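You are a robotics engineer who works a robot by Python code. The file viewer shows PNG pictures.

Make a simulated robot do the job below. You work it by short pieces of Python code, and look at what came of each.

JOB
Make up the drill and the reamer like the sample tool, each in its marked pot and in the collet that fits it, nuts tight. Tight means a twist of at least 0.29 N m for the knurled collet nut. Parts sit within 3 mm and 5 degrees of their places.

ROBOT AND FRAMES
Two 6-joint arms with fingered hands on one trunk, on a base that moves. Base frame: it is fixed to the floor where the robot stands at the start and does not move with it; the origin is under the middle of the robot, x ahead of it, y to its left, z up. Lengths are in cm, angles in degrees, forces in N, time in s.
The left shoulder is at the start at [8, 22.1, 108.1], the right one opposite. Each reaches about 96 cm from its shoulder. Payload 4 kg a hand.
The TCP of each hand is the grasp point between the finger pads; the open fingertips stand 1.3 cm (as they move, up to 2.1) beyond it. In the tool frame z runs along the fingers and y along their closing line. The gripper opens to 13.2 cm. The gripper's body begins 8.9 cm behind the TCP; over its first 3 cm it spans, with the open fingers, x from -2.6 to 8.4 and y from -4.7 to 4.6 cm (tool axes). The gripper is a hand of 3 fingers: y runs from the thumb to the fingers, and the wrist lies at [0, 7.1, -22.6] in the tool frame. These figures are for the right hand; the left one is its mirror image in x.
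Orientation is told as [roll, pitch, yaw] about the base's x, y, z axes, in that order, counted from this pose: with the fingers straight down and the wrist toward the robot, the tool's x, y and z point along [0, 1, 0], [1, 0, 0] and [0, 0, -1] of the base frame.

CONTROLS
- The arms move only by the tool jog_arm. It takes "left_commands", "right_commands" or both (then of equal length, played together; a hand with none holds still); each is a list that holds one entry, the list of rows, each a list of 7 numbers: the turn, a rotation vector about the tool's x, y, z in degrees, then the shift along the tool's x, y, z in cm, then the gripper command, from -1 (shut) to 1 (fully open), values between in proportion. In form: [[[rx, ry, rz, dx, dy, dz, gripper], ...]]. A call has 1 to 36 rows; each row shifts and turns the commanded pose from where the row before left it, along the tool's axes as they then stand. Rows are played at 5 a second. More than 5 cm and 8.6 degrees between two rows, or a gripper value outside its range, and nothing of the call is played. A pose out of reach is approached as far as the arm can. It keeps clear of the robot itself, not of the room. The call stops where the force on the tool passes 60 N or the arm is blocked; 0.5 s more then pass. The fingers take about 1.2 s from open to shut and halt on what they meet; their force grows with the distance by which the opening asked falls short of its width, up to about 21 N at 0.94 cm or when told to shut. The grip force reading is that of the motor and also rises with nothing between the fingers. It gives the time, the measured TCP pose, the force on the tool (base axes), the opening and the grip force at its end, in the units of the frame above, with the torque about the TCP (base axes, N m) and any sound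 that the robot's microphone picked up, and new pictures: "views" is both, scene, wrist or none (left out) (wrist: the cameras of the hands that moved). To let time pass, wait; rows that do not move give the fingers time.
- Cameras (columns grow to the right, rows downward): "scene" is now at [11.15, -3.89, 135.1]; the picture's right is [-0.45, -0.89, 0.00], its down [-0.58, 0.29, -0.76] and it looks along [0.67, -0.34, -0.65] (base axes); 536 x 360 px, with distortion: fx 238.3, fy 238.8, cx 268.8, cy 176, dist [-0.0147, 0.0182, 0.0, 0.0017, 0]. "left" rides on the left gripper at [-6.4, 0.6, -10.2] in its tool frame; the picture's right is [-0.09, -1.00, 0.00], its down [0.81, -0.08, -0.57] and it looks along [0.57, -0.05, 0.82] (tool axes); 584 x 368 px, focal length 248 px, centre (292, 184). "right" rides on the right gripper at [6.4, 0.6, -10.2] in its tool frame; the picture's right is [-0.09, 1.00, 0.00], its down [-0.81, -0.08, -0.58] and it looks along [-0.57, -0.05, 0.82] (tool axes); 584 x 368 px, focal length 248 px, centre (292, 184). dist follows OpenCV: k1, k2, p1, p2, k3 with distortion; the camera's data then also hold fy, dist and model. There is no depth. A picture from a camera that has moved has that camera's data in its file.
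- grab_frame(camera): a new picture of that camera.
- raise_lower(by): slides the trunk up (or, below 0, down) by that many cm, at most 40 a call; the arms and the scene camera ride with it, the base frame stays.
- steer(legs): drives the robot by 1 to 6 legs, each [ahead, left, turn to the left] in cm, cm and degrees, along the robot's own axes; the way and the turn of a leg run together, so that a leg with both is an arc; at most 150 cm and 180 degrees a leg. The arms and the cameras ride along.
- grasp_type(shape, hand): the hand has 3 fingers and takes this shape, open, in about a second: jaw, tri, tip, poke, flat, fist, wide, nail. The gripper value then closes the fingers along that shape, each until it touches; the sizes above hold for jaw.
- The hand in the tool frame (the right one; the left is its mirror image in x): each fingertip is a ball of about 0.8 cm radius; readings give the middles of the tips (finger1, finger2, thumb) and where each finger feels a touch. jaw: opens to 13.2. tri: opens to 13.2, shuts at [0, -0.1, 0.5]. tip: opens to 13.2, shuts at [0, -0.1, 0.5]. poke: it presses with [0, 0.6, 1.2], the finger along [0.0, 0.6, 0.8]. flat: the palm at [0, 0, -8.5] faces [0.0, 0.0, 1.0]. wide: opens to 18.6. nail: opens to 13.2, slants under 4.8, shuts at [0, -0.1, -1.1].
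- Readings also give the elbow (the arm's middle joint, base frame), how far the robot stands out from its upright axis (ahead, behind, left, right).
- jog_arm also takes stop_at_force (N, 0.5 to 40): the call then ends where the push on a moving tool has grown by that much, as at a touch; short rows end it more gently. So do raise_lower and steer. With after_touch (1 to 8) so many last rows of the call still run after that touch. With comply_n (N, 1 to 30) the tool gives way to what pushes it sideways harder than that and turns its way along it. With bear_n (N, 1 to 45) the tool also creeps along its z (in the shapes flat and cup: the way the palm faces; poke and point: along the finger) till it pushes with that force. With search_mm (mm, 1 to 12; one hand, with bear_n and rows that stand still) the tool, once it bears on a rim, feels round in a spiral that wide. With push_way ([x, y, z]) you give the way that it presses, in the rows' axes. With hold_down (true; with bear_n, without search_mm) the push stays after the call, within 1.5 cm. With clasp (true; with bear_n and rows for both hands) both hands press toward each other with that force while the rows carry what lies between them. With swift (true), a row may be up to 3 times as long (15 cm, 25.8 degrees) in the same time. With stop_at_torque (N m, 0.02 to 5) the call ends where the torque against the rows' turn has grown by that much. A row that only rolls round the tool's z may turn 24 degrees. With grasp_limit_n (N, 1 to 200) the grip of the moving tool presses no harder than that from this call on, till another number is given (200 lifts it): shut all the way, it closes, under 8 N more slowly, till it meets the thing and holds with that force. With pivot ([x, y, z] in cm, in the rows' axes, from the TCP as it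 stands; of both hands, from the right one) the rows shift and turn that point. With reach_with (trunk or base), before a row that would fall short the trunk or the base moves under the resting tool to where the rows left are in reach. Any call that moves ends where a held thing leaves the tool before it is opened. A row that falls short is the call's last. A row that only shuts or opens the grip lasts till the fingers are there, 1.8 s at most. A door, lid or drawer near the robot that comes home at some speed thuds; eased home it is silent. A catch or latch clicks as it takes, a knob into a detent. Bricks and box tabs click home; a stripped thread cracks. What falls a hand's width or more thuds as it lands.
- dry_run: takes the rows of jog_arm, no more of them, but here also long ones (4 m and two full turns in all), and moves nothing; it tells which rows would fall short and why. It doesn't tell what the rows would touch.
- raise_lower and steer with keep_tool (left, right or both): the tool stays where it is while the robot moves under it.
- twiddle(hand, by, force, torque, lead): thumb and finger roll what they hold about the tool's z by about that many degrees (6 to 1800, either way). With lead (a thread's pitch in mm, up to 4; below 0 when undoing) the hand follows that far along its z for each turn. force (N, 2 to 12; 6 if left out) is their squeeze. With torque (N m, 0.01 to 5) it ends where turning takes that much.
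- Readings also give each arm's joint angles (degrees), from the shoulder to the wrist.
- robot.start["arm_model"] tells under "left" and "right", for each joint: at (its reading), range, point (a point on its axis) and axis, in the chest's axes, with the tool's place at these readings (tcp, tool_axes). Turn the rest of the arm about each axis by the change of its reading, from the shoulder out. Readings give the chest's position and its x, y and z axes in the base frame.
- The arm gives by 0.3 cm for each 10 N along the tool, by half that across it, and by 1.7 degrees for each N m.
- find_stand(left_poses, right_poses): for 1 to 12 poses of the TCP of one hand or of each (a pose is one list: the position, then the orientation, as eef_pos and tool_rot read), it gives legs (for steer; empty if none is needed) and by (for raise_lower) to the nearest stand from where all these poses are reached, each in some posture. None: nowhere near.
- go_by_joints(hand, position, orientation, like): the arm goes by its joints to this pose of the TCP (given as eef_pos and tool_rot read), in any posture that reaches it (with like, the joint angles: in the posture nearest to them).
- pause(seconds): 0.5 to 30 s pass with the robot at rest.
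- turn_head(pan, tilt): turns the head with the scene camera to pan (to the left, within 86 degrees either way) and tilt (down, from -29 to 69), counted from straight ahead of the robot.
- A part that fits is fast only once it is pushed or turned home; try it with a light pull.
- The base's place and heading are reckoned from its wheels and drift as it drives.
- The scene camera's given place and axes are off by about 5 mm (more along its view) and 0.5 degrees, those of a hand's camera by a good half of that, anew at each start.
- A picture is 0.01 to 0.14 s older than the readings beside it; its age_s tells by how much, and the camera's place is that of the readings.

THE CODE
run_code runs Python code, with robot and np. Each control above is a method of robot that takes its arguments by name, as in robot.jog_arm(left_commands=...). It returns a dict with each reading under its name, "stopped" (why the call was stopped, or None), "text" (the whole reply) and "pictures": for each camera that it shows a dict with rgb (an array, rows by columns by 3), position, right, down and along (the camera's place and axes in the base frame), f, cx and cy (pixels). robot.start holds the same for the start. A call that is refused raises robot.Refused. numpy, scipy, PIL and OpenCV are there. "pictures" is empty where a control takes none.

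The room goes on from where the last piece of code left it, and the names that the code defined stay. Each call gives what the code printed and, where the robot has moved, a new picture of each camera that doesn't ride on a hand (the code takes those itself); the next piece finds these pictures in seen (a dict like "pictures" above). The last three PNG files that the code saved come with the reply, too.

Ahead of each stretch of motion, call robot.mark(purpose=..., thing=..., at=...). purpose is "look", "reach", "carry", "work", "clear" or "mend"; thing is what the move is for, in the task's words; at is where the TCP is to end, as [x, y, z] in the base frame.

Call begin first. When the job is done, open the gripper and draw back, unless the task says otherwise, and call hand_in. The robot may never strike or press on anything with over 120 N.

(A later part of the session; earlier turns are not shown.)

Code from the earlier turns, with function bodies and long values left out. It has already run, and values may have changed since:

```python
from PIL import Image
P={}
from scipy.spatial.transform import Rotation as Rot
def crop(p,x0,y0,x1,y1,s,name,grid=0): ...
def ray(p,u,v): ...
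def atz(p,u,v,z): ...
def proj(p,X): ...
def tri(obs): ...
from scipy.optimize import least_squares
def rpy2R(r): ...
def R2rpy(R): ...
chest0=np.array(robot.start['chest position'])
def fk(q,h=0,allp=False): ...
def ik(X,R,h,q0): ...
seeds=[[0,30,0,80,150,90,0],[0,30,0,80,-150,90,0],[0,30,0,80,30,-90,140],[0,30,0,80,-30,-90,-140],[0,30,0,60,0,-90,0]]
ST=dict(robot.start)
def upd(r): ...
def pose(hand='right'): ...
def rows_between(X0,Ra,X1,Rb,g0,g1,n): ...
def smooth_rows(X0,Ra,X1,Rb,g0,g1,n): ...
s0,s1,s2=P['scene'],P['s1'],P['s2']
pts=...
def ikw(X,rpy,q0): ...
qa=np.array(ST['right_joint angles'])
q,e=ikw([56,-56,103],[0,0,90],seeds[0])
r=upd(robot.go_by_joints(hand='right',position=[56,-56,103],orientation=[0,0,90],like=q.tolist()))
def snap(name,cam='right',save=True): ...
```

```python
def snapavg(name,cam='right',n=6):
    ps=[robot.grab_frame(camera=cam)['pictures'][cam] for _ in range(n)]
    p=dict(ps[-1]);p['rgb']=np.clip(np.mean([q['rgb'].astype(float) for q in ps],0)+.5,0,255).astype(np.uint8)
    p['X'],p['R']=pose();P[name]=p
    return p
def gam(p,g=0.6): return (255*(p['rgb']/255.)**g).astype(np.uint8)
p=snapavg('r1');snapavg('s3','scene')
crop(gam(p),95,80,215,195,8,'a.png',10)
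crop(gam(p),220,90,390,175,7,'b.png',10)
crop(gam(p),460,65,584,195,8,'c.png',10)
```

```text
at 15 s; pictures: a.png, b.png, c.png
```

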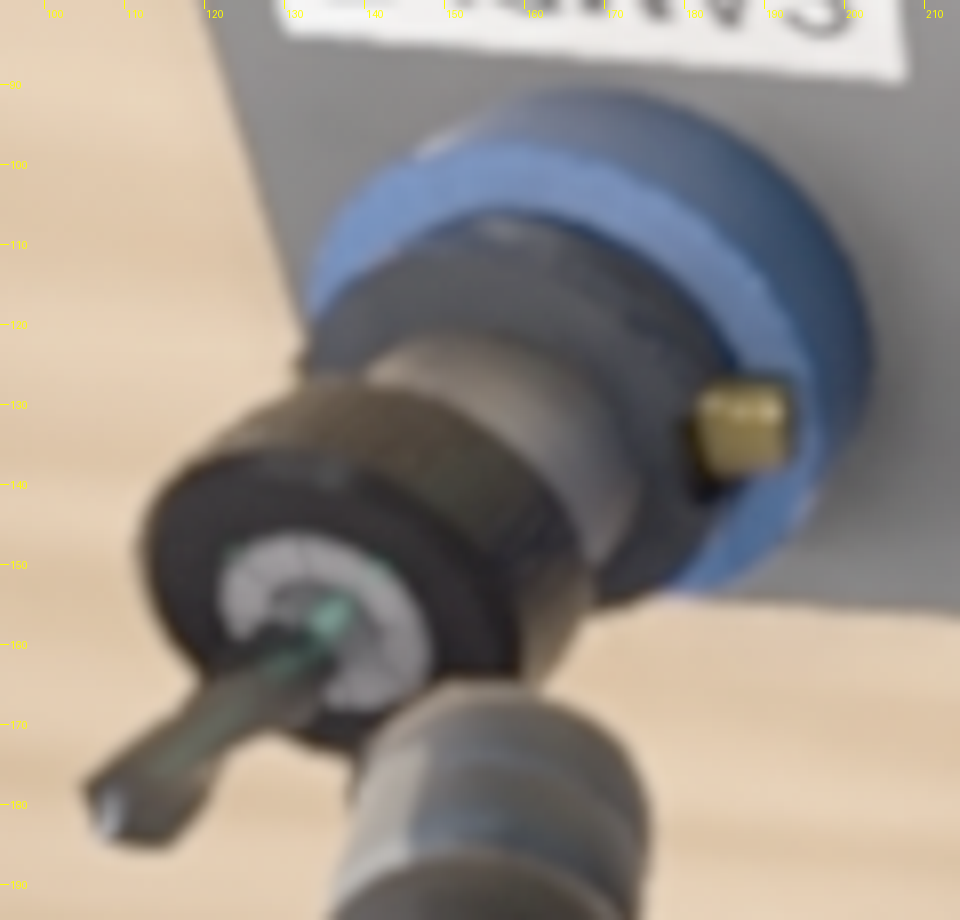

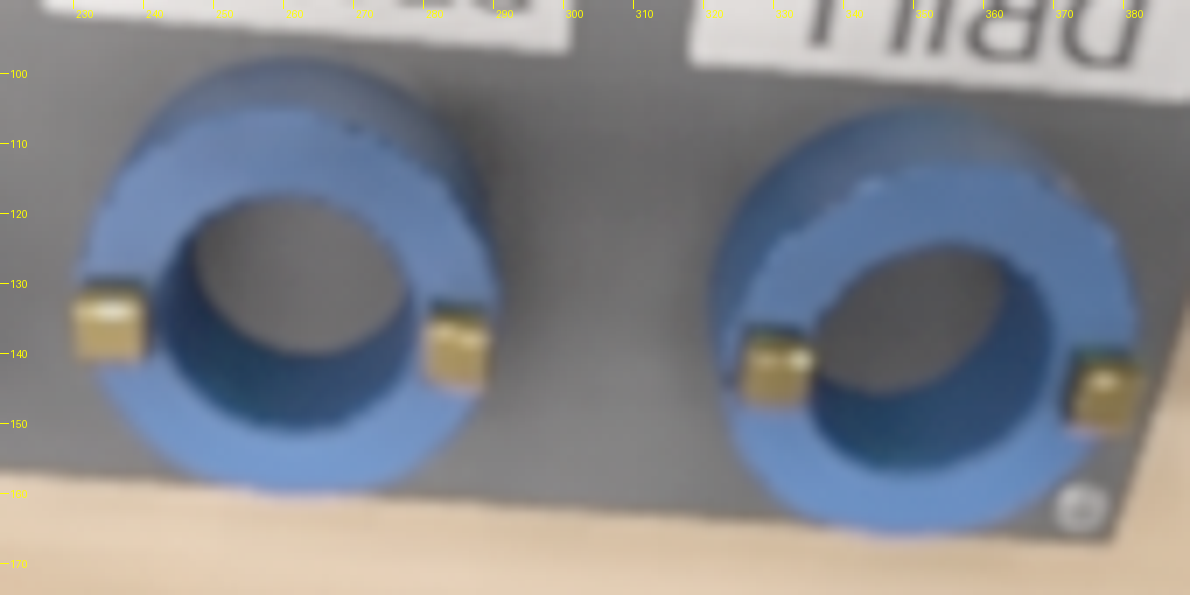

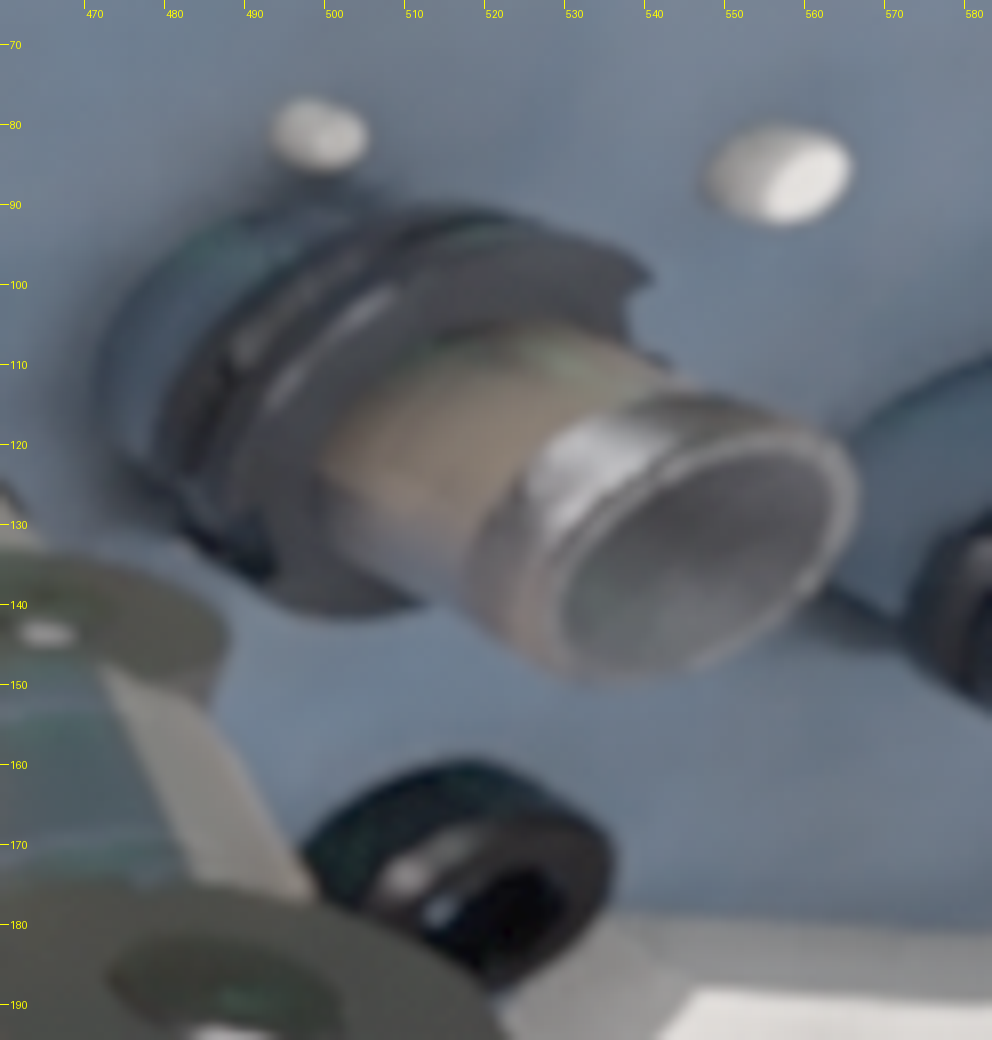

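```python
crop(gam(P['s3'],0.7),185,230,305,335,9,'a.png',10)
crop(gam(P['s3'],0.7),285,215,400,290,9,'b.png',10)
crop(gam(P['r1'],0.8),100,25,480,210,3,'c.png',20)
```

```text
at 15 s; pictures: a.png, b.png, c.png
```

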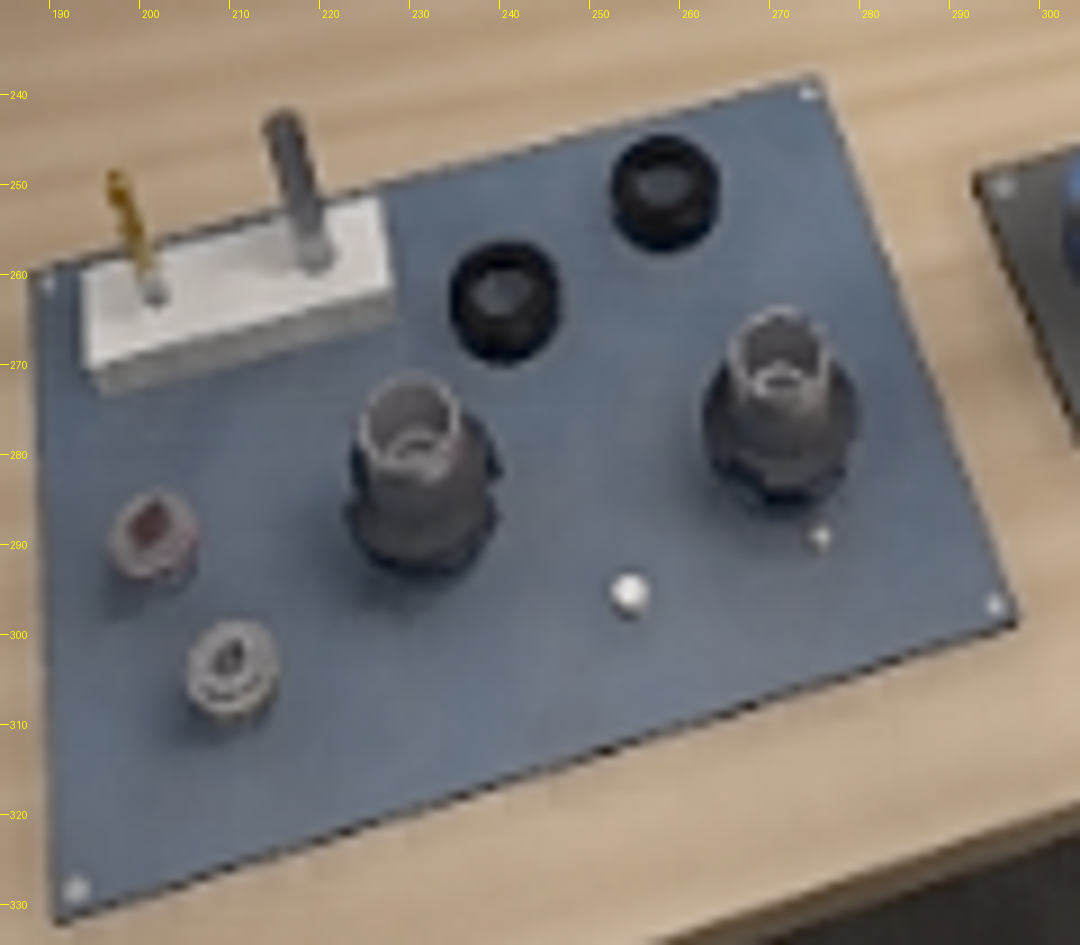

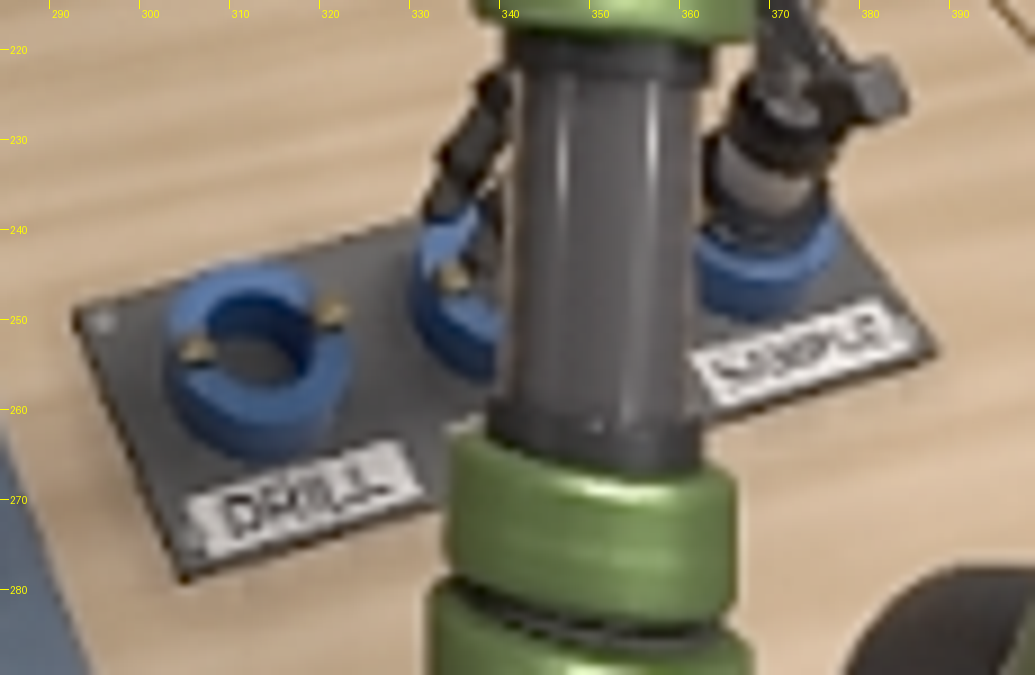

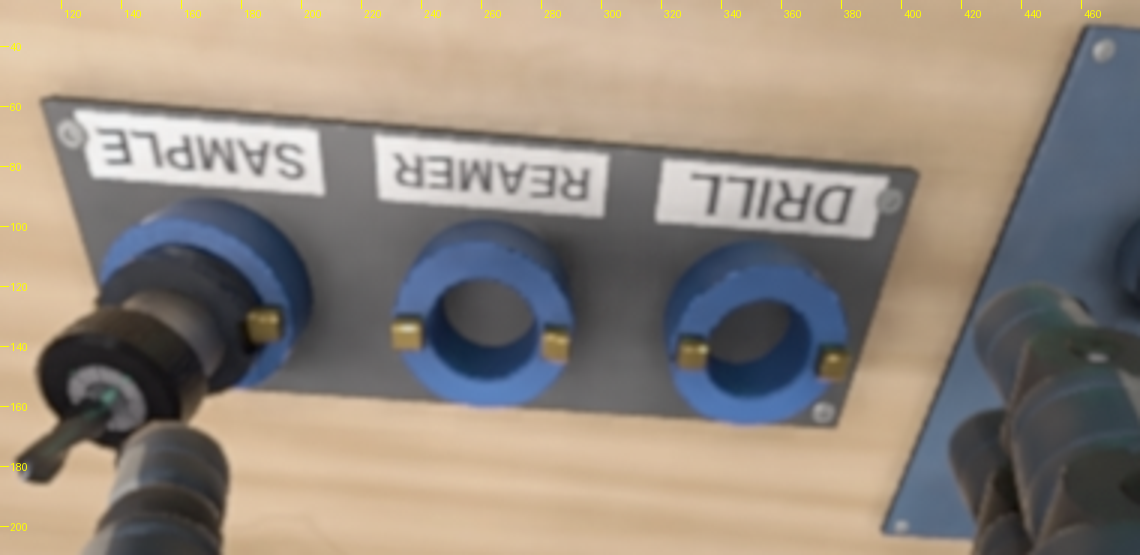

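```python
r1,s3=P['r1'],P['s3']
for n,(a,b) in dict(scrBL=((373.7,162),(296,250.3)),scrFL=((396,91.5),(305.5,275)),matFR=((467.5,41),(295,296.7)),matBR=((400,199.7),(274.5,239.8)),
   keyDL=((377.5,146),(306.3,253.3)),keyDR=((330,143),(321.2,249)),keyRL=((285,140),(335,245)),potD=((351,140.5),(313.2,252.3)),h2=((546.8,133.5),(271.2,268.8)),peg2=((501,82),(275.8,289)),peg1=((560,87),(254.5,295))).items():
    print(n,tri([(r1,*a),(s3,*b)]))
for z in (83.5,84.5,85.5):
    a=atz(r1,538,104,z);b=atz(r1,491,133,z);print(z,a,b,(a+b)/2,np.degrees(np.arctan2(*(a-b)[[1,0]])))
```

```text
scrBL (array([ 70.72, -44.32,  78.94]), [0.15, 0.15])
scrFL (array([ 60.08, -42.15,  78.43]), [0.07, 0.07])
matFR (array([ 54.91, -34.21,  78.27]), [0.11, 0.11])
matBR (array([ 79.61, -38.71,  78.36]), [0.29, 0.29])
keyDL (array([ 65.5 , -45.51,  83.46]), [0.13, 0.13])
keyDR (array([ 64.27, -51.81,  83.8 ]), [0.11, 0.11])
keyRL (array([ 62.92, -57.51,  84.58]), [0.1, 0.1])
potD (array([ 65.08, -48.77,  82.24]), [0.23, 0.23])
h2 (array([ 63.57, -28.85,  88.1 ]), [0.35, 0.35])
peg2 (array([ 60.08, -29.  ,  79.23]), [0.2, 0.2])
peg1 (array([ 61.55, -21.01,  79.27]), [0.29, 0.29])
83.5 [ 61.6  -27.02  83.5 ] [ 64.89 -31.27  83.5 ] [ 63.25 -29.15  83.5 ] 127.80370896570102
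84.5 [ 61.2  -27.98  84.5 ] [ 64.38 -32.09  84.5 ] [ 62.79 -30.03  84.5 ] 127.80370896570108
85.5 [ 60.79 -28.94  85.5 ] [ 63.87 -32.9   85.5 ] [ 62.33 -30.92  85.5 ] 127.8037089657011
at 15 s; pictures: none, as the robot has not moved
```

```python
from scipy.interpolate import CubicSpline, PchipInterpolator
G={'g':1.0}
def gval(w): return float(np.clip(w/13.2*2-1,-1,1))
def path_rows(wps,speed=16.,wspeed=32.,g=None,nmin=3,ease=0.6,gspan=(0,1)):
    # wps: list of (X,R); smooth curve from the present pose
    X0,Ra=pose();Xs=[X0]+[np.array(w[0],float) for w in wps];Rs=[Ra]+[w[1] if np.ndim(w[1])==2 else rpy2R(w[1]) for w in wps]
    rv=np.array([Rot.from_matrix(R@Ra.T).as_rotvec() for R in Rs])
    d=[max(np.linalg.norm(Xs[i+1]-Xs[i])/speed,np.degrees(np.linalg.norm(rv[i+1]-rv[i]))/wspeed,1e-3) for i in range(len(wps))]
    T=np.r_[0,np.cumsum(d)];fx=PchipInterpolator(T,np.array(Xs));fr=PchipInterpolator(T,rv)
    g0=G['g'];g1=g0 if g is None else g
    n=max(nmin,int(np.ceil(T[-1]*5)))
    while True:
        rows=[];Rp,Xp=Ra,X0
        for i in range(1,n+1):
            t=i/n;t=(1-ease)*t+ease*(3*t*t-2*t**3)
            Ri=Rot.from_rotvec(fr(t*T[-1])).as_matrix()@Ra;Xi=fx(t*T[-1])
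            tg=np.clip((i/n-gspan[0])/(gspan[1]-gspan[0]),0,1)
            rows.append([*np.degrees(Rot.from_matrix(Rp.T@Ri).as_rotvec()),*(Rp.T@(Xi-Xp)),g0+(g1-g0)*tg]);Rp,Xp=Ri,Xi
        A=np.array(rows)
        if np.linalg.norm(A[:,:3],axis=1).max()<8.4 and np.linalg.norm(A[:,3:6],axis=1).max()<4.9: break
        n+=1
    return A.tolist()
def brief(r):
    print({k.replace('right_',''):v for k,v in r.items() if (k.startswith('right_') and 'elbow' not in k and 'shape' not in k) or k in('stopped','clock') or not(k.startswith('left') or k in('text','pictures','trunk travel left (down, up)','robot x, y, heading','stands out','chest position','chest axes','head pan, tilt','right_elbow','right_shape'))})
def jog(rows,**kw):
    r=upd(robot.jog_arm(right_commands=[rows],**kw));G['g']=rows[-1][6];brief(r);return r
def go(wps,g=None,check=True,speed=16.,wspeed=32.,nmin=3,ease=0.6,gspan=(0,1),**kw):
    rows=path_rows(wps,speed,wspeed,g,nmin,ease,gspan)
    if check:
        t=robot.dry_run(right_commands=[rows])['text']
        if 'every row is in reach' not in t: print(t);raise Exception('not in reach')
    return jog(rows,**kw)
robot.mark(purpose='reach',thing='tool holder',at=[63.6,-29,86])
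go([([63.3,-29.2,97.5],[0,0,128])],g=gval(9))
p=snapavg('r2');crop(gam(p,.8),0,0,584,368,2,'a.png',20)
```

```text
{'stopped': None, 'clock': 17.1, 'eef_pos': [63.26, -29.01, 97.56], 'tool_rot': [0.2, -0.1, 128.3], 'force': [1.1, 0.2, -0.3], 'ft_torque': [-0.01, -0.03, 0.03], 'opening': 8.57, 'grip_force': 0.0, 'fingertips': [[1.21, 5.15, 0.47], [-1.21, 5.12, 0.43], [-0.05, -5.03, 0.33]], 'joint angles': [-5.5, 2.1, 0.0, 121.3, 146.9, 97.7, 45.2], "right joints allow a turn about the tool's z of": [30.0, -20.0]}
at 17 s; pictures: scene, a.png
```

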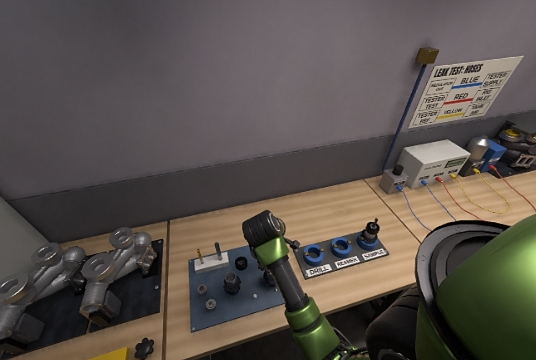

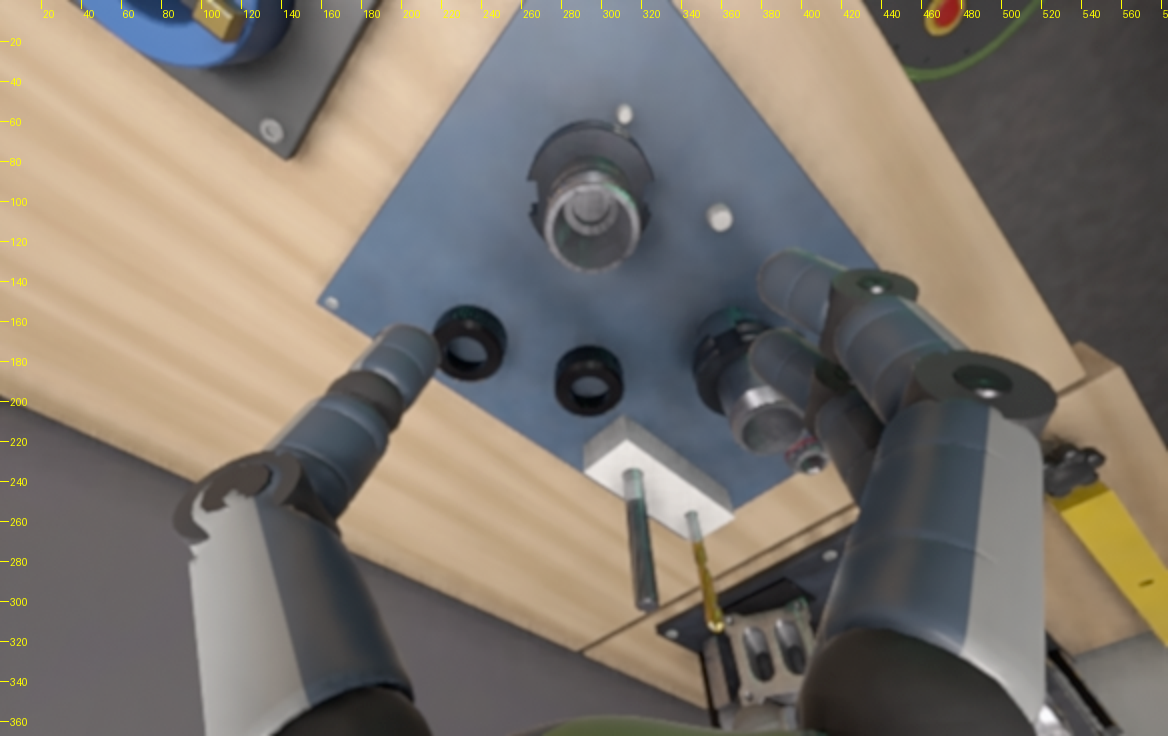

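```python
snapavg('s4','scene')
p=P['r2']
crop(gam(p,.7),250,45,375,145,9,'a.png',10)
crop(gam(p,.6),205,140,430,325,5,'b.png',10)
crop(gam(P['s4'],0.7),285,210,400,290,9,'c.png',10)
```

```text
at 17 s; pictures: a.png, b.png, c.png
```

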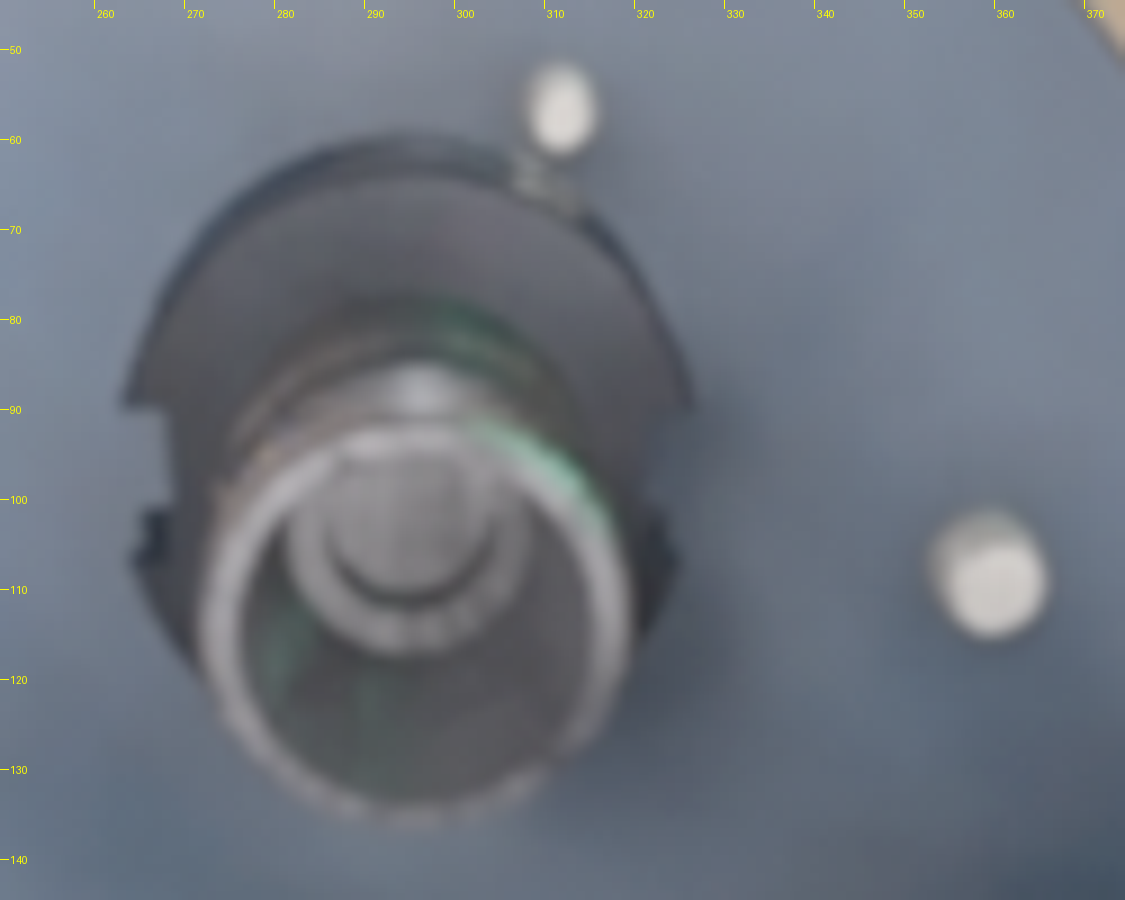

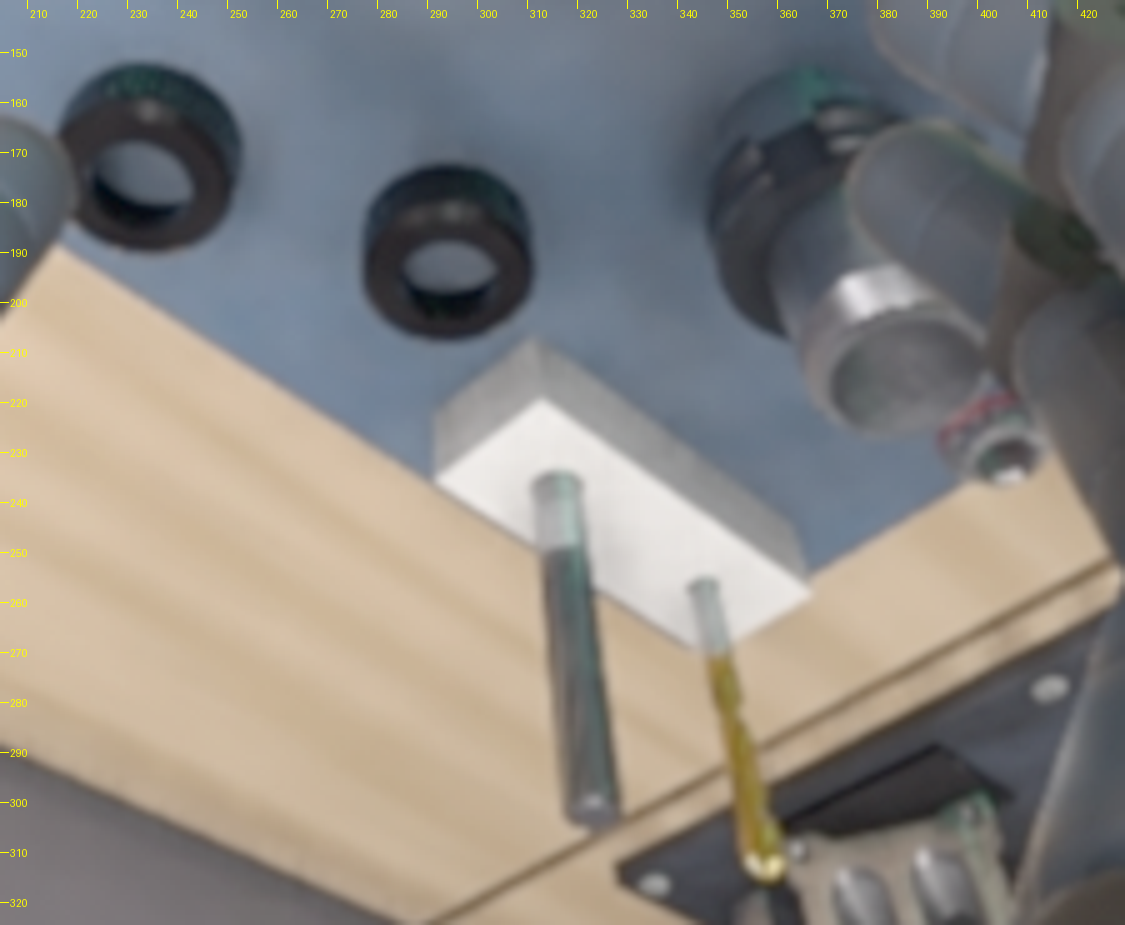

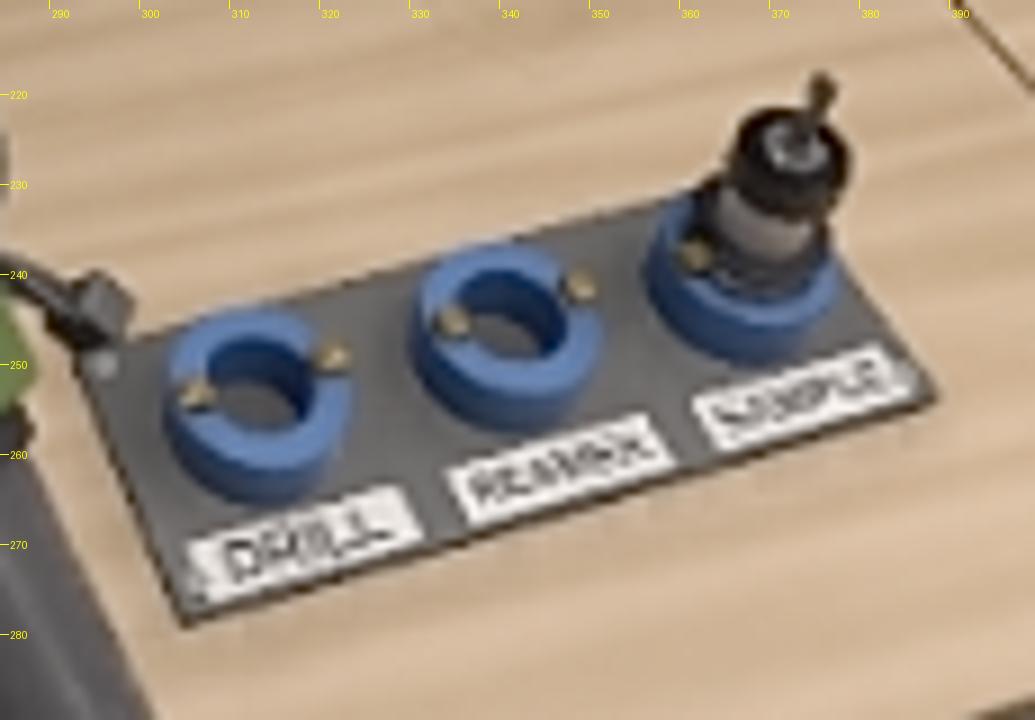

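```python
from scipy.ndimage import map_coordinates, gaussian_filter
from PIL import ImageDraw
CAL={'right':np.zeros(6),'scene':np.zeros(6)}
DP={}
def cam(name,cal=None,dp=None):
    p=P[name];kind='scene' if 'dist' in p else 'right'
    cal=CAL[kind] if cal is None else cal
    dp=DP.get(name,np.zeros(6)) if dp is None else dp
    C=np.array([p['right'],p['down'],p['along']]).T
    pos=np.array(p['position'])+C@cal[:3];C=C@Rot.from_rotvec(np.radians(cal[3:])).as_matrix()
    if kind=='right':
        Q=Rot.from_rotvec(np.radians(dp[3:])).as_matrix();c=p['X']+p['R']@[0,7.1,-22.6]
        pos=c+Q@(pos-c)+dp[:3];C=Q@C
    q=dict(p);q.update(position=pos,right=C[:,0],down=C[:,1],along=C[:,2]);return q
def circ(c,r,a):
    a=np.radians(a);return np.array(c)+r*np.stack([np.cos(a),np.sin(a),0*a],-1)
def edges(name,c,r,sign=0,arcs=[(0,360)],w=3,step=8,chan=None,p=None,thr=1.0):
    p=cam(name) if p is None else p
    img=p['rgb'].astype(float);img=img.mean(2) if chan is None else img@np.array(chan,float)
    a=np.concatenate([np.arange(x,y,step) for x,y in arcs]).astype(float)
    uv=proj(p,circ(c,r,a));t=proj(p,circ(c,r,a+1))-uv;n=np.stack([t[:,1],-t[:,0]],-1);n/=np.linalg.norm(n,axis=1)[:,None]
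    if np.mean(np.sum(n*(uv-proj(p,c)),1))<0:n=-n
    s=np.arange(-w,w+.01,.1);out=[]
    for u,nn in zip(uv,n):
        q=u+s[:,None]*nn
        if q.min()<1 or q[:,0].max()>img.shape[1]-2 or q[:,1].max()>img.shape[0]-2: continue
        v=map_coordinates(img,[q[:,1],q[:,0]],order=3);gr=np.gradient(gaussian_filter(v,3),.1)
        gr=np.abs(gr) if sign==0 else gr*sign
        i=np.argmax(gr)
        if 2<i<len(s)-3 and gr[i]>thr: out.append(q[i])
    return np.array(out)
def cres(p,uv,c,r):
    # approx pixel distance of edge points from a level circle
    K=[];o=p['position']
    if 'dist' in p: D=np.array([ray(p,u,v)[1] for u,v in uv])
    else: D=np.outer((uv[:,0]-p['cx'])/p['f'],p['right'])+np.outer((uv[:,1]-p['cy'])/p['f'],p['down'])+p['along']
    X=o+D*((c[2]-o[2])/D[:,2])[:,None];d=X[:,:2]-c[:2];L=np.linalg.norm(d,axis=1)
    Y=X.copy();Y[:,:2]=c[:2]+d/L[:,None]*r
    T=Y+0.01*np.c_[-d[:,1],d[:,0],0*L]/L[:,None]
    a=np.atleast_2d(proj(p,Y));t=np.atleast_2d(proj(p,T))-a;t/=np.linalg.norm(t,axis=1)[:,None]
    e=uv-a;return e[:,0]*t[:,1]-e[:,1]*t[:,0]
def fitc(name,uv,c,r,fix='z'):
    p=cam(name);uv=np.array(uv,float);c=np.array(c,float)
    if fix=='z': f=lambda v:cres(p,uv,np.r_[v[:2],c[2]],v[2]);v0=[c[0],c[1],r]
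    elif fix=='r': f=lambda v:cres(p,uv,v,r);v0=c
    else: f=lambda v:cres(p,uv,np.r_[v,c[2]],r);v0=c[:2]
    s=least_squares(f,v0,loss='soft_l1',f_scale=.4);v=s.x
    cc,rr=(np.r_[v[:2],c[2]],v[2]) if fix=='z' else ((v,r) if fix=='r' else (np.r_[v,c[2]],r))
    return cc,rr,float(np.median(np.abs(s.fun)))
def show(name,box,s,fn,circles=[],points=[],uvs=[],g=.7,lines=[]):
    p=cam(name);crop(gam(p,g),*box,s,fn,10);im=Image.open(fn);d=ImageDraw.Draw(im);x0,y0=box[:2]
    T=lambda uv:((uv[0]-x0+.5)*s,(uv[1]-y0+.5)*s)
    for c,r in circles:
        for uv in proj(p,circ(c,r,np.arange(0,360,4.))):
            x,y=T(uv);d.ellipse([x-.8,y-.8,x+.8,y+.8],fill=(255,0,0))
    for X in points:
        x,y=T(proj(p,X));d.line([x-6,y,x+6,y],fill=(0,255,0));d.line([x,y-6,x,y+6],fill=(0,255,0))
    for A,B in lines:
        for t in np.linspace(0,1,40):
            x,y=T(proj(p,np.array(A)*(1-t)+np.array(B)*t));d.ellipse([x-.8,y-.8,x+.8,y+.8],fill=(255,0,255))
    for uv in uvs:
        x,y=T(uv);d.ellipse([x-1.5,y-1.5,x+1.5,y+1.5],fill=(0,255,255))
    im.save(fn)
def blob(name,u,v,rad=4,sign=1):
    img=P[name]['rgb'].astype(float).mean(2)*sign
    for _ in range(3):
        yy,xx=np.mgrid[int(v)-rad-3:int(v)+rad+4,int(u)-rad-3:int(u)+rad+4];d=np.hypot(xx-u,yy-v);I=img[yy,xx]
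        bg=np.median(I[(d>rad)&(d<rad+2)]);w=np.clip(I-bg,0,None);w=np.minimum(w,.6*w[d<=rad].max())*(d<=rad)
        u,v=(w*xx).sum()/w.sum(),(w*yy).sum()/w.sum()
    return round(u,2),round(v,2)
r1,r2=P['r1'],P['r2']
OBS=dict(scrBL={'r1':blob('r1',373.7,162,5),'r2':blob('r2',135.3,64.3,7),'s3':blob('s3',296,250.3,2)},
 matBR={'r1':blob('r1',400,199.7,3),'r2':blob('r2',165.3,150.6,5),'s3':(274.5,239.8)},
 peg1={'r1':(560,87),'r2':(359.8,110),'s3':(254.5,295)},
 peg2={'r1':(501.5,82.3),'r2':(312,57.8),'s3':(275.8,289)},
 blk={'r1':(546.5,188.5),'r2':(312.8,219.3),'s3':(227.8,261.5)},
 matFR={'r1':blob('r1',467.5,41,5),'s3':(295,296.7)},
 scrFL={'r1':blob('r1',396,91.5,4),'s3':(305.5,275)})
for k,v in OBS.items():
    print(k,v,tri([(P[n],*uv) for n,uv in v.items() if n[0]=='r']) if 'r2' in v else '')
print(tri([(r1,546.8,133.5),(r2,295.6,113.5)]))
```

```text
scrBL {'r1': (np.float64(373.74), np.float64(161.9)), 'r2': (np.float64(135.15), np.float64(64.92)), 's3': (np.float64(296.06), np.float64(250.13))} (array([ 70.95, -44.14,  78.37]), [0.07, 0.07])
matBR {'r1': (np.float64(399.86), np.float64(199.87)), 'r2': (np.float64(165.08), np.float64(151.46)), 's3': (274.5, 239.8)} (array([ 79.97, -38.44,  77.8 ]), [0.16, 0.16])
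peg1 {'r1': (560, 87), 'r2': (359.8, 110), 's3': (254.5, 295)} (array([ 61.54, -20.43,  78.56]), [0.05, 0.05])
peg2 {'r1': (501.5, 82.3), 'r2': (312, 57.8), 's3': (275.8, 289)} (array([ 60.09, -28.5 ,  78.61]), [0.01, 0.01])
blk {'r1': (546.5, 188.5), 'r2': (312.8, 219.3), 's3': (227.8, 261.5)} (array([ 77.7 , -15.91,  80.23]), [0.07, 0.07])
matFR {'r1': (np.float64(467.17), np.float64(41.08)), 's3': (295, 296.7)} 
scrFL {'r1': (np.float64(393.71), np.float64(89.54)), 's3': (305.5, 275)} 
(array([ 63.47, -28.48,  87.62]), [0.04, 0.04])
at 17 s; pictures: none, as the robot has not moved
```

```python
P['r1']['tips']=[[1.19,7.41,0.5],[-1.2,7.47,0.54],[-0.02,-7.57,0.47]];P['r2']['tips']=ST['right_fingertips']
def sph(p,c,r,n=60):
    d=c-p['position'];L=np.linalg.norm(d);d/=L;a=np.cross(d,[0,0,1.]);a/=np.linalg.norm(a);b=np.cross(d,a)
    t=np.linspace(0,2*np.pi,n)[:,None];return proj(p,c-d*r*r/L+r*np.sqrt(1-r*r/L/L)*(a*np.cos(t)+b*np.sin(t)))
def showtips(name,box,s,fn,rad=.8):
    p=cam(name);uv=np.vstack([sph(p,p['X']+p['R']@np.array(t),rad) for t in p['tips']])
    show(name,box,s,fn,uvs=uv)
showtips('r2',(160,110,440,215),4,'a.png');showtips('r1',(120,105,480,215),3,'b.png')
p=P['r2'];print(p['R'].T@(p['position']-p['X']),p['R'].T@np.array([p['right'],p['down'],p['along']]).T)
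p=P['r1'];print(p['R'].T@(p['position']-p['X']),p['R'].T@np.array([p['right'],p['down'],p['along']]).T)
```

```text
[  6.5    0.59 -10.18] [[-0.1  -0.81 -0.57]
 [ 1.   -0.08 -0.05]
 [-0.   -0.58  0.82]]
[  6.36   0.47 -10.13] [[-0.09 -0.82 -0.57]
 [ 1.   -0.08 -0.05]
 [-0.   -0.57  0.82]]
at 17 s; pictures: a.png, b.png
```

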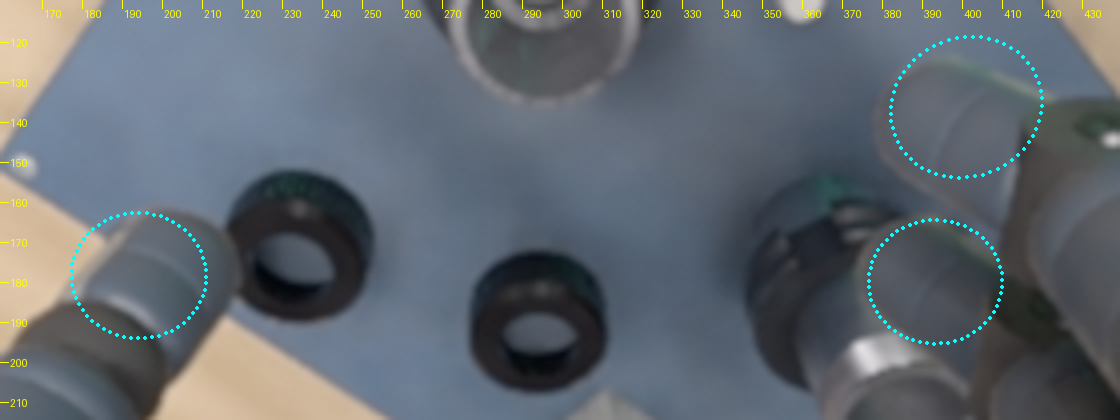

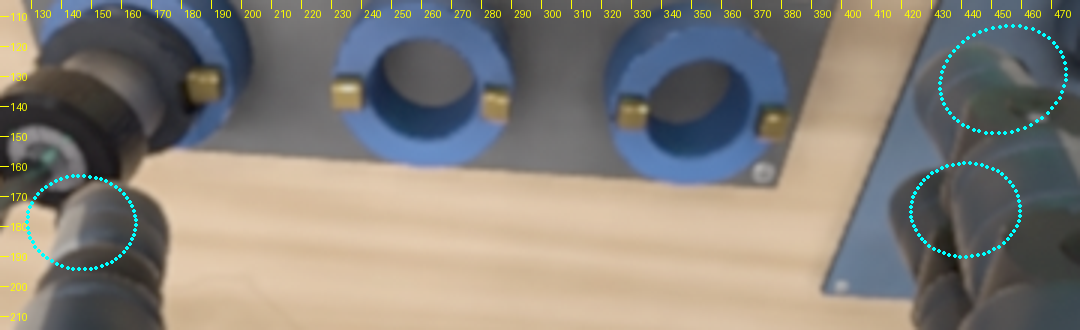

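```python
OBS['scrFL']['r1']=(396,91.5)
COBS={}
def addc(key,name,c,r,**kw):
    uv=edges(name,c,r,**kw);COBS.setdefault(key,{})[name]=uv;return uv
CIR={}
def init(key,name,pts,z):
    X=np.array([atz(cam(name),u,v,z) for u,v in pts]);c=X.mean(0);r=np.linalg.norm(X-c,axis=1).mean()
    c,r,e=fitc(name,pts,c,r);CIR[key]=np.r_[c,r];return c,r
c,r=init('h2in','r2',[(276,114),(315.3,113),(295.5,95),(296,133.5)],87.7);print(c,r)
u2=addc('h2in','r2',c,r,sign=1,w=2,arcs=[(0,360)])
c1,r1_=init('tmp','r1',[(529.7,141),(538,147.5),(564.3,127),(556,120.7),(541,125.5),(553,142)],87.7);print(c1,r1_)
u1=addc('h2in','r1',c1,r1_,sign=1,w=2)
c,r=init('potDin','r1',[(333,143),(369.8,138),(355,124.3),(349,157)],82.5);print(c,r)
u3=addc('potDin','r1',c,r,sign=1,w=2,chan=[-.5,0,1])
c,r=init('potRin','r1',[(240.5,134),(278.7,134),(260,117.3),(260,151.3)],82.5);print(c,r)
u4=addc('potRin','r1',c,r,sign=1,w=2,chan=[-.5,0,1])
show('r2',(250,45,345,145),8,'a.png',uvs=u2);show('r1',(220,90,390,175),7,'b.png',uvs=np.vstack([u3,u4]));show('r1',(480,85,584,165),8,'c.png',uvs=u1)
del CIR['tmp']
for n in('r1','r2'):
    p=P[n];C=np.array([p['right'],p['down'],p['along']]).T;print(n,p['position'],p['X'],C.round(4).tolist())
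```

```text
[ 63.6  -28.43  87.7 ] 1.6260626696280582
[ 63.51 -28.53  87.7 ] 1.6064654701278709
[ 64.83 -48.79  82.5 ] 2.429773243751839
[ 62.73 -60.92  82.5 ] 2.4793336943035307
r1 [ 49.68 -55.42 113.1 ] [ 56.04 -55.92 102.97] [[0.0961, 0.815, 0.5714], [0.9953, -0.0799, -0.0533], [0.0022, 0.5739, -0.8189]]
r2 [ 57.83 -32.57 107.76] [ 63.26 -29.01  97.56] [[-0.541, 0.6897, 0.4813], [0.841, 0.4417, 0.3125], [0.0029, 0.5738, -0.8189]]
at 17 s; pictures: a.png, b.png, c.png
```

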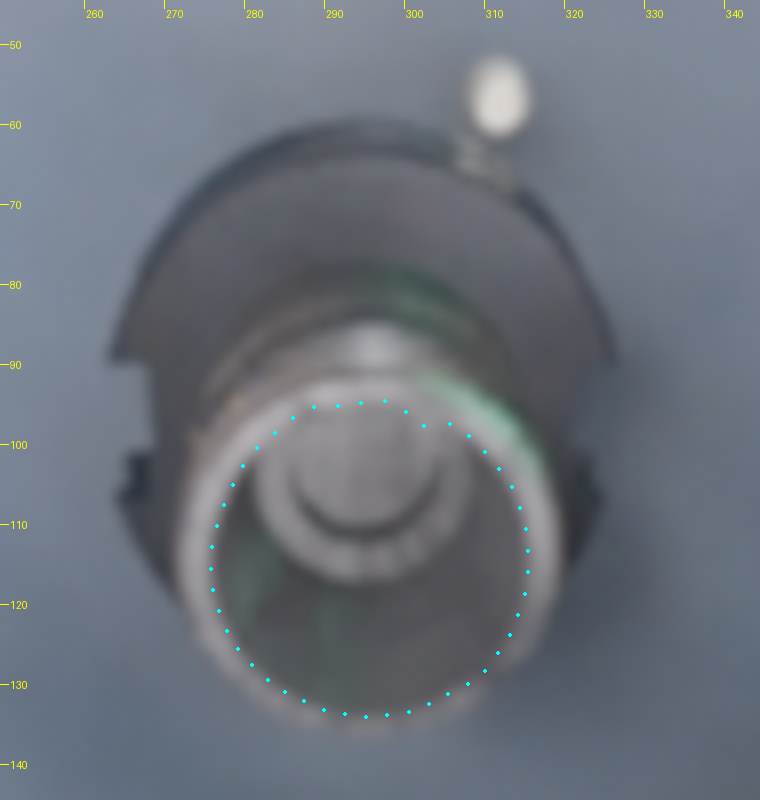

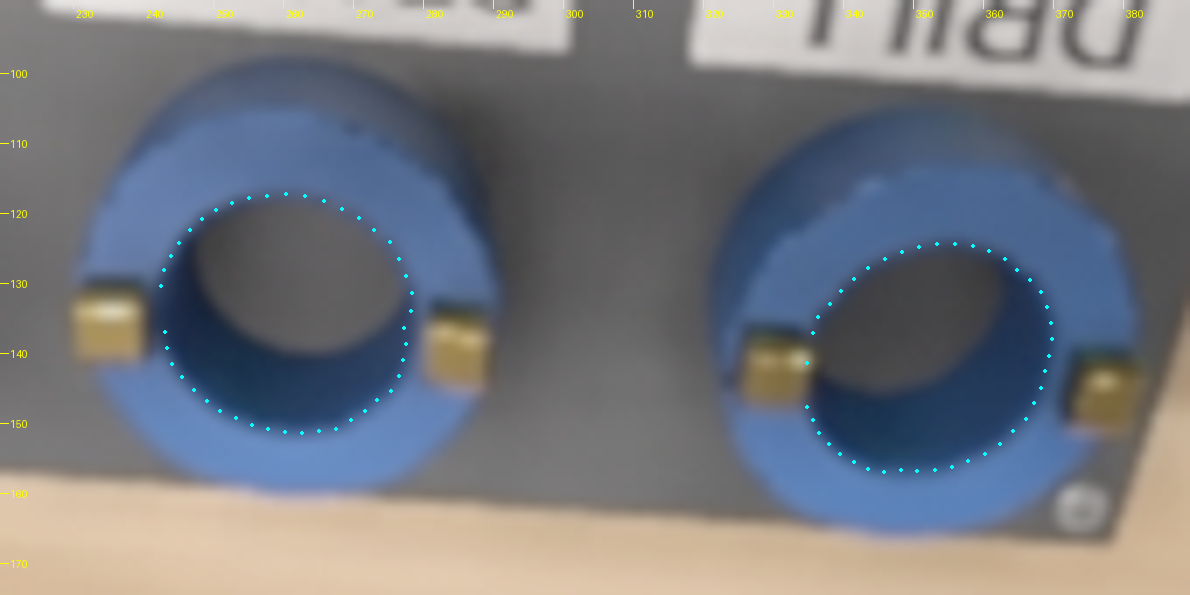

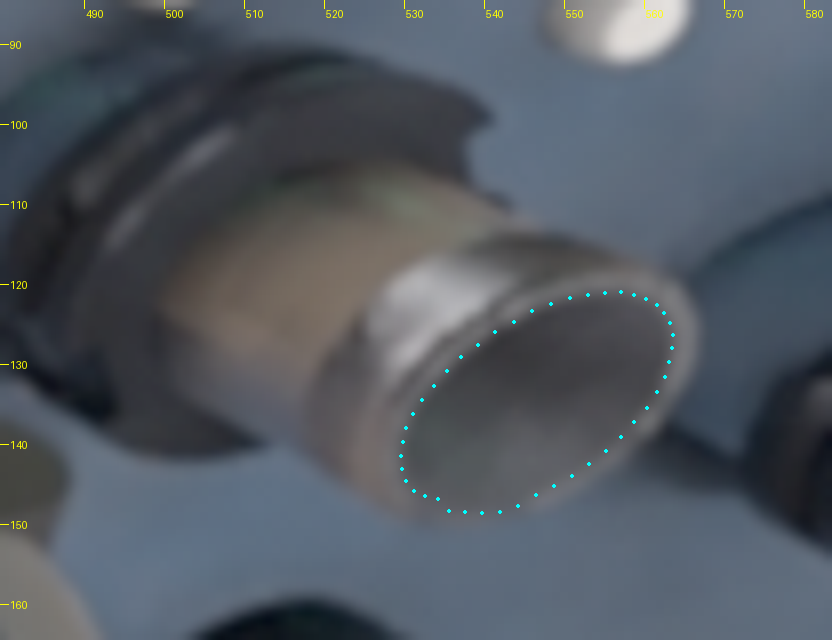

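```python
PTS={}
SAMEZ=[['scrBL','scrFL'],['potDin','potRin'],['matBR','matFR']]
EXTRA=[]
def BA(verbose=True,sp=0.04,sa=0.06):
    pk=list(OBS);ck=list(COBS);names=sorted({n for v in list(OBS.values())+list(COBS.values()) for n in v if n[0]=='r'})
    for k in pk:
        if k not in PTS: PTS[k]=tri([(cam(n),*uv) for n,uv in OBS[k].items()])[0]
    v0=np.concatenate([CAL['right'],CAL['scene']]+[DP.get(n,np.zeros(6)) for n in names]+[PTS[k] for k in pk]+[CIR[k] for k in ck])
    def unpack(v):
        i=12;dp={};pt={};ci={}
        for n in names: dp[n]=v[i:i+6];i+=6
        for k in pk: pt[k]=v[i:i+3];i+=3
        for k in ck: ci[k]=v[i:i+4];i+=4
        return v[:6],v[6:12],dp,pt,ci
    def f(v,rep=False):
        cr,cs,dp,pt,ci=unpack(v);cams={};res=[cr/[.2,.2,.3,.3,.3,.3],cs/[.4,.4,.7,.5,.5,.5]]
        for n in names: res.append(dp[n]/[sp,sp,sp,sa,sa,sa])
        def C(n):
            if n not in cams: cams[n]=cam(n,cr,dp[n]) if n[0]=='r' else cam(n,cs,np.zeros(6))
            return cams[n]
        for k in pk:
            for n,uv in OBS[k].items():
                e=proj(C(n),pt[k])-np.array(uv);res.append(e/.5)
                if rep and np.abs(e).max()>.9: print('  big',k,n,e)
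        for k in ck:
            for n,uv in COBS[k].items():
                e=cres(C(n),uv,ci[k][:3],ci[k][3]);res.append(e/.3*np.sqrt(5/len(uv)))
                if rep and np.median(np.abs(e))>.4: print('  big',k,n,np.median(np.abs(e)).round(2))
            res.append([(ci[k][2]-CIR[k][2])/3])
        al={**pt,**ci}
        for grp in SAMEZ:
            g=[al[k][2] for k in grp if k in al];res.append(np.diff(g)/.03)
        for fn in EXTRA: res.append(np.atleast_1d(fn(al,C)))
        return np.concatenate(res)
    s=least_squares(f,v0,loss='soft_l1',f_scale=2,max_nfev=25)
    cr,cs,dp,pt,ci=unpack(s.x);f(s.x,True);CAL['right']=cr;CAL['scene']=cs;DP.update(dp);PTS.update(pt);CIR.update(ci)
    sd=np.sqrt(np.diag(np.linalg.inv(s.jac.T@s.jac)))
    print('cal',cr,'+-',sd[:6],'scene',cs,'cost',round(s.cost,1))
    if verbose:
        for k in pk: print(k,pt[k])
    for k in ck: print(k,ci[k])
OBS.update(keyDL={'r1':(377.5,146),'s3':(306.3,253.3)},keyDR={'r1':(330,143),'s3':(321.2,249)},keyRL={'r1':(285,140),'s4':(335,245.2)},keyRR={'r1':(233.5,136.3),'s4':(349,241.2)},
  scrFR={'r1':(123,69),'s4':(385.2,252)},n2={'r2':(233.3,176.3),'s3':(258,249.8)},n1={'r2':(294.3,194.8),'r1':(522,177.5),'s3':(240.4,261.7)},
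  rbase={'r2':(315.7,237),'r1':(555,201),'s3':(219.5,258)},dbase={'r2':(345.3,257),'s3':(201.8,262)})
SAMEZ=[['scrBL','scrFL','scrFR'],['potDin','potRin'],['matBR','matFR'],['keyDL','keyDR','keyRL','keyRR'],['n1','n2'],['blk','rbase','dbase']]
BA()
```

```text
cal [-0.15  0.   -0.13 -0.1   0.39  0.22] +- [0.18 0.18 0.29 0.22 0.2  0.21] scene [ 0.01  0.18  0.32 -0.22 -0.3  -0.44] cost 20.7
scrBL [ 70.91 -44.02  78.52]
matBR [ 79.8  -38.33  78.16]
peg1 [ 61.4  -20.65  79.34]
peg2 [ 60.01 -28.52  79.16]
blk [ 77.21 -16.3   81.14]
matFR [ 54.84 -33.92  78.16]
scrFL [ 60.03 -41.96  78.52]
keyDL [ 65.58 -45.27  83.23]
keyDR [ 64.5  -51.63  83.23]
keyRL [ 63.47 -57.54  83.23]
keyRR [ 62.3  -64.13  83.23]
scrFR [ 53.72 -77.41  78.51]
n2 [ 76.84 -29.28  80.7 ]
n1 [ 75.03 -20.81  80.7 ]
rbase [ 80.04 -13.67  81.14]
dbase [81.28 -6.73 81.15]
h2in [ 63.52 -28.48  88.08   1.62]
potDin [ 64.94 -48.56  82.5    2.41]
potRin [ 62.75 -60.74  82.5    2.41]
at 17 s; pictures: none, as the robot has not moved
```

```python
c=CIR['h2in'][:3]
def zfit(name,uv,cxy,z0,r0):
    p=cam(name);s=least_squares(lambda v:cres(p,np.array(uv,float),np.r_[cxy[:2],v[0]],v[1]),[z0,r0]);return s.x
print('flange top',zfit('r2',[(263.2,89.5),(326.5,90),(295,63.5),(264,107),(325,107)],c,83.5,3.1))
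print('flange top r1',zfit('r1',[(541,99.5),(503,142),(489,127),(520,94),(495,112)],c,83.5,3.1))
print('body foot r1',zfit('r1',[(499.3,122),(510,109),(527,104.5),(505,134)],c,83.5,1.9))
print('thread foot r1',zfit('r1',[(518,136),(526,121),(543,113.5),(521,144)],c,86.5,2))
print('inner step',zfit('r2',[(281.5,104),(308.5,104),(295,117)],c,84.5,1.2),'stop hole',zfit('r2',[(285.5,102),(304.7,102),(295,112)],c,84.5,1.2))
for z in (83.6,):
    a=[atz(cam('r2'),u,v,z) for u,v in [(263.2,89.7),(264,107),(326.5,90),(325,107)]];d=(a[2]+a[3]-a[0]-a[1])/2;print(a,np.degrees(np.arctan2(d[1],d[0])))
d=PTS['keyDL']-PTS['keyRR'];print('keys az',np.degrees(np.arctan2(d[1],d[0])))
```

```text
flange top [83.46  3.12]
flange top r1 [83.39  3.11]
body foot r1 [83.5   1.94]
thread foot r1 [86.65  1.92]
inner step [85.03  1.24] stop hole [84.65  0.89]
[array([ 64.37, -31.46,  83.6 ]), array([ 65.77, -30.6 ,  83.6 ]), array([ 61.17, -26.4 ,  83.6 ]), array([ 62.54, -25.54,  83.6 ])] 122.50057571503584
keys az 80.11143720885502
at 17 s; pictures: none, as the robot has not moved
```

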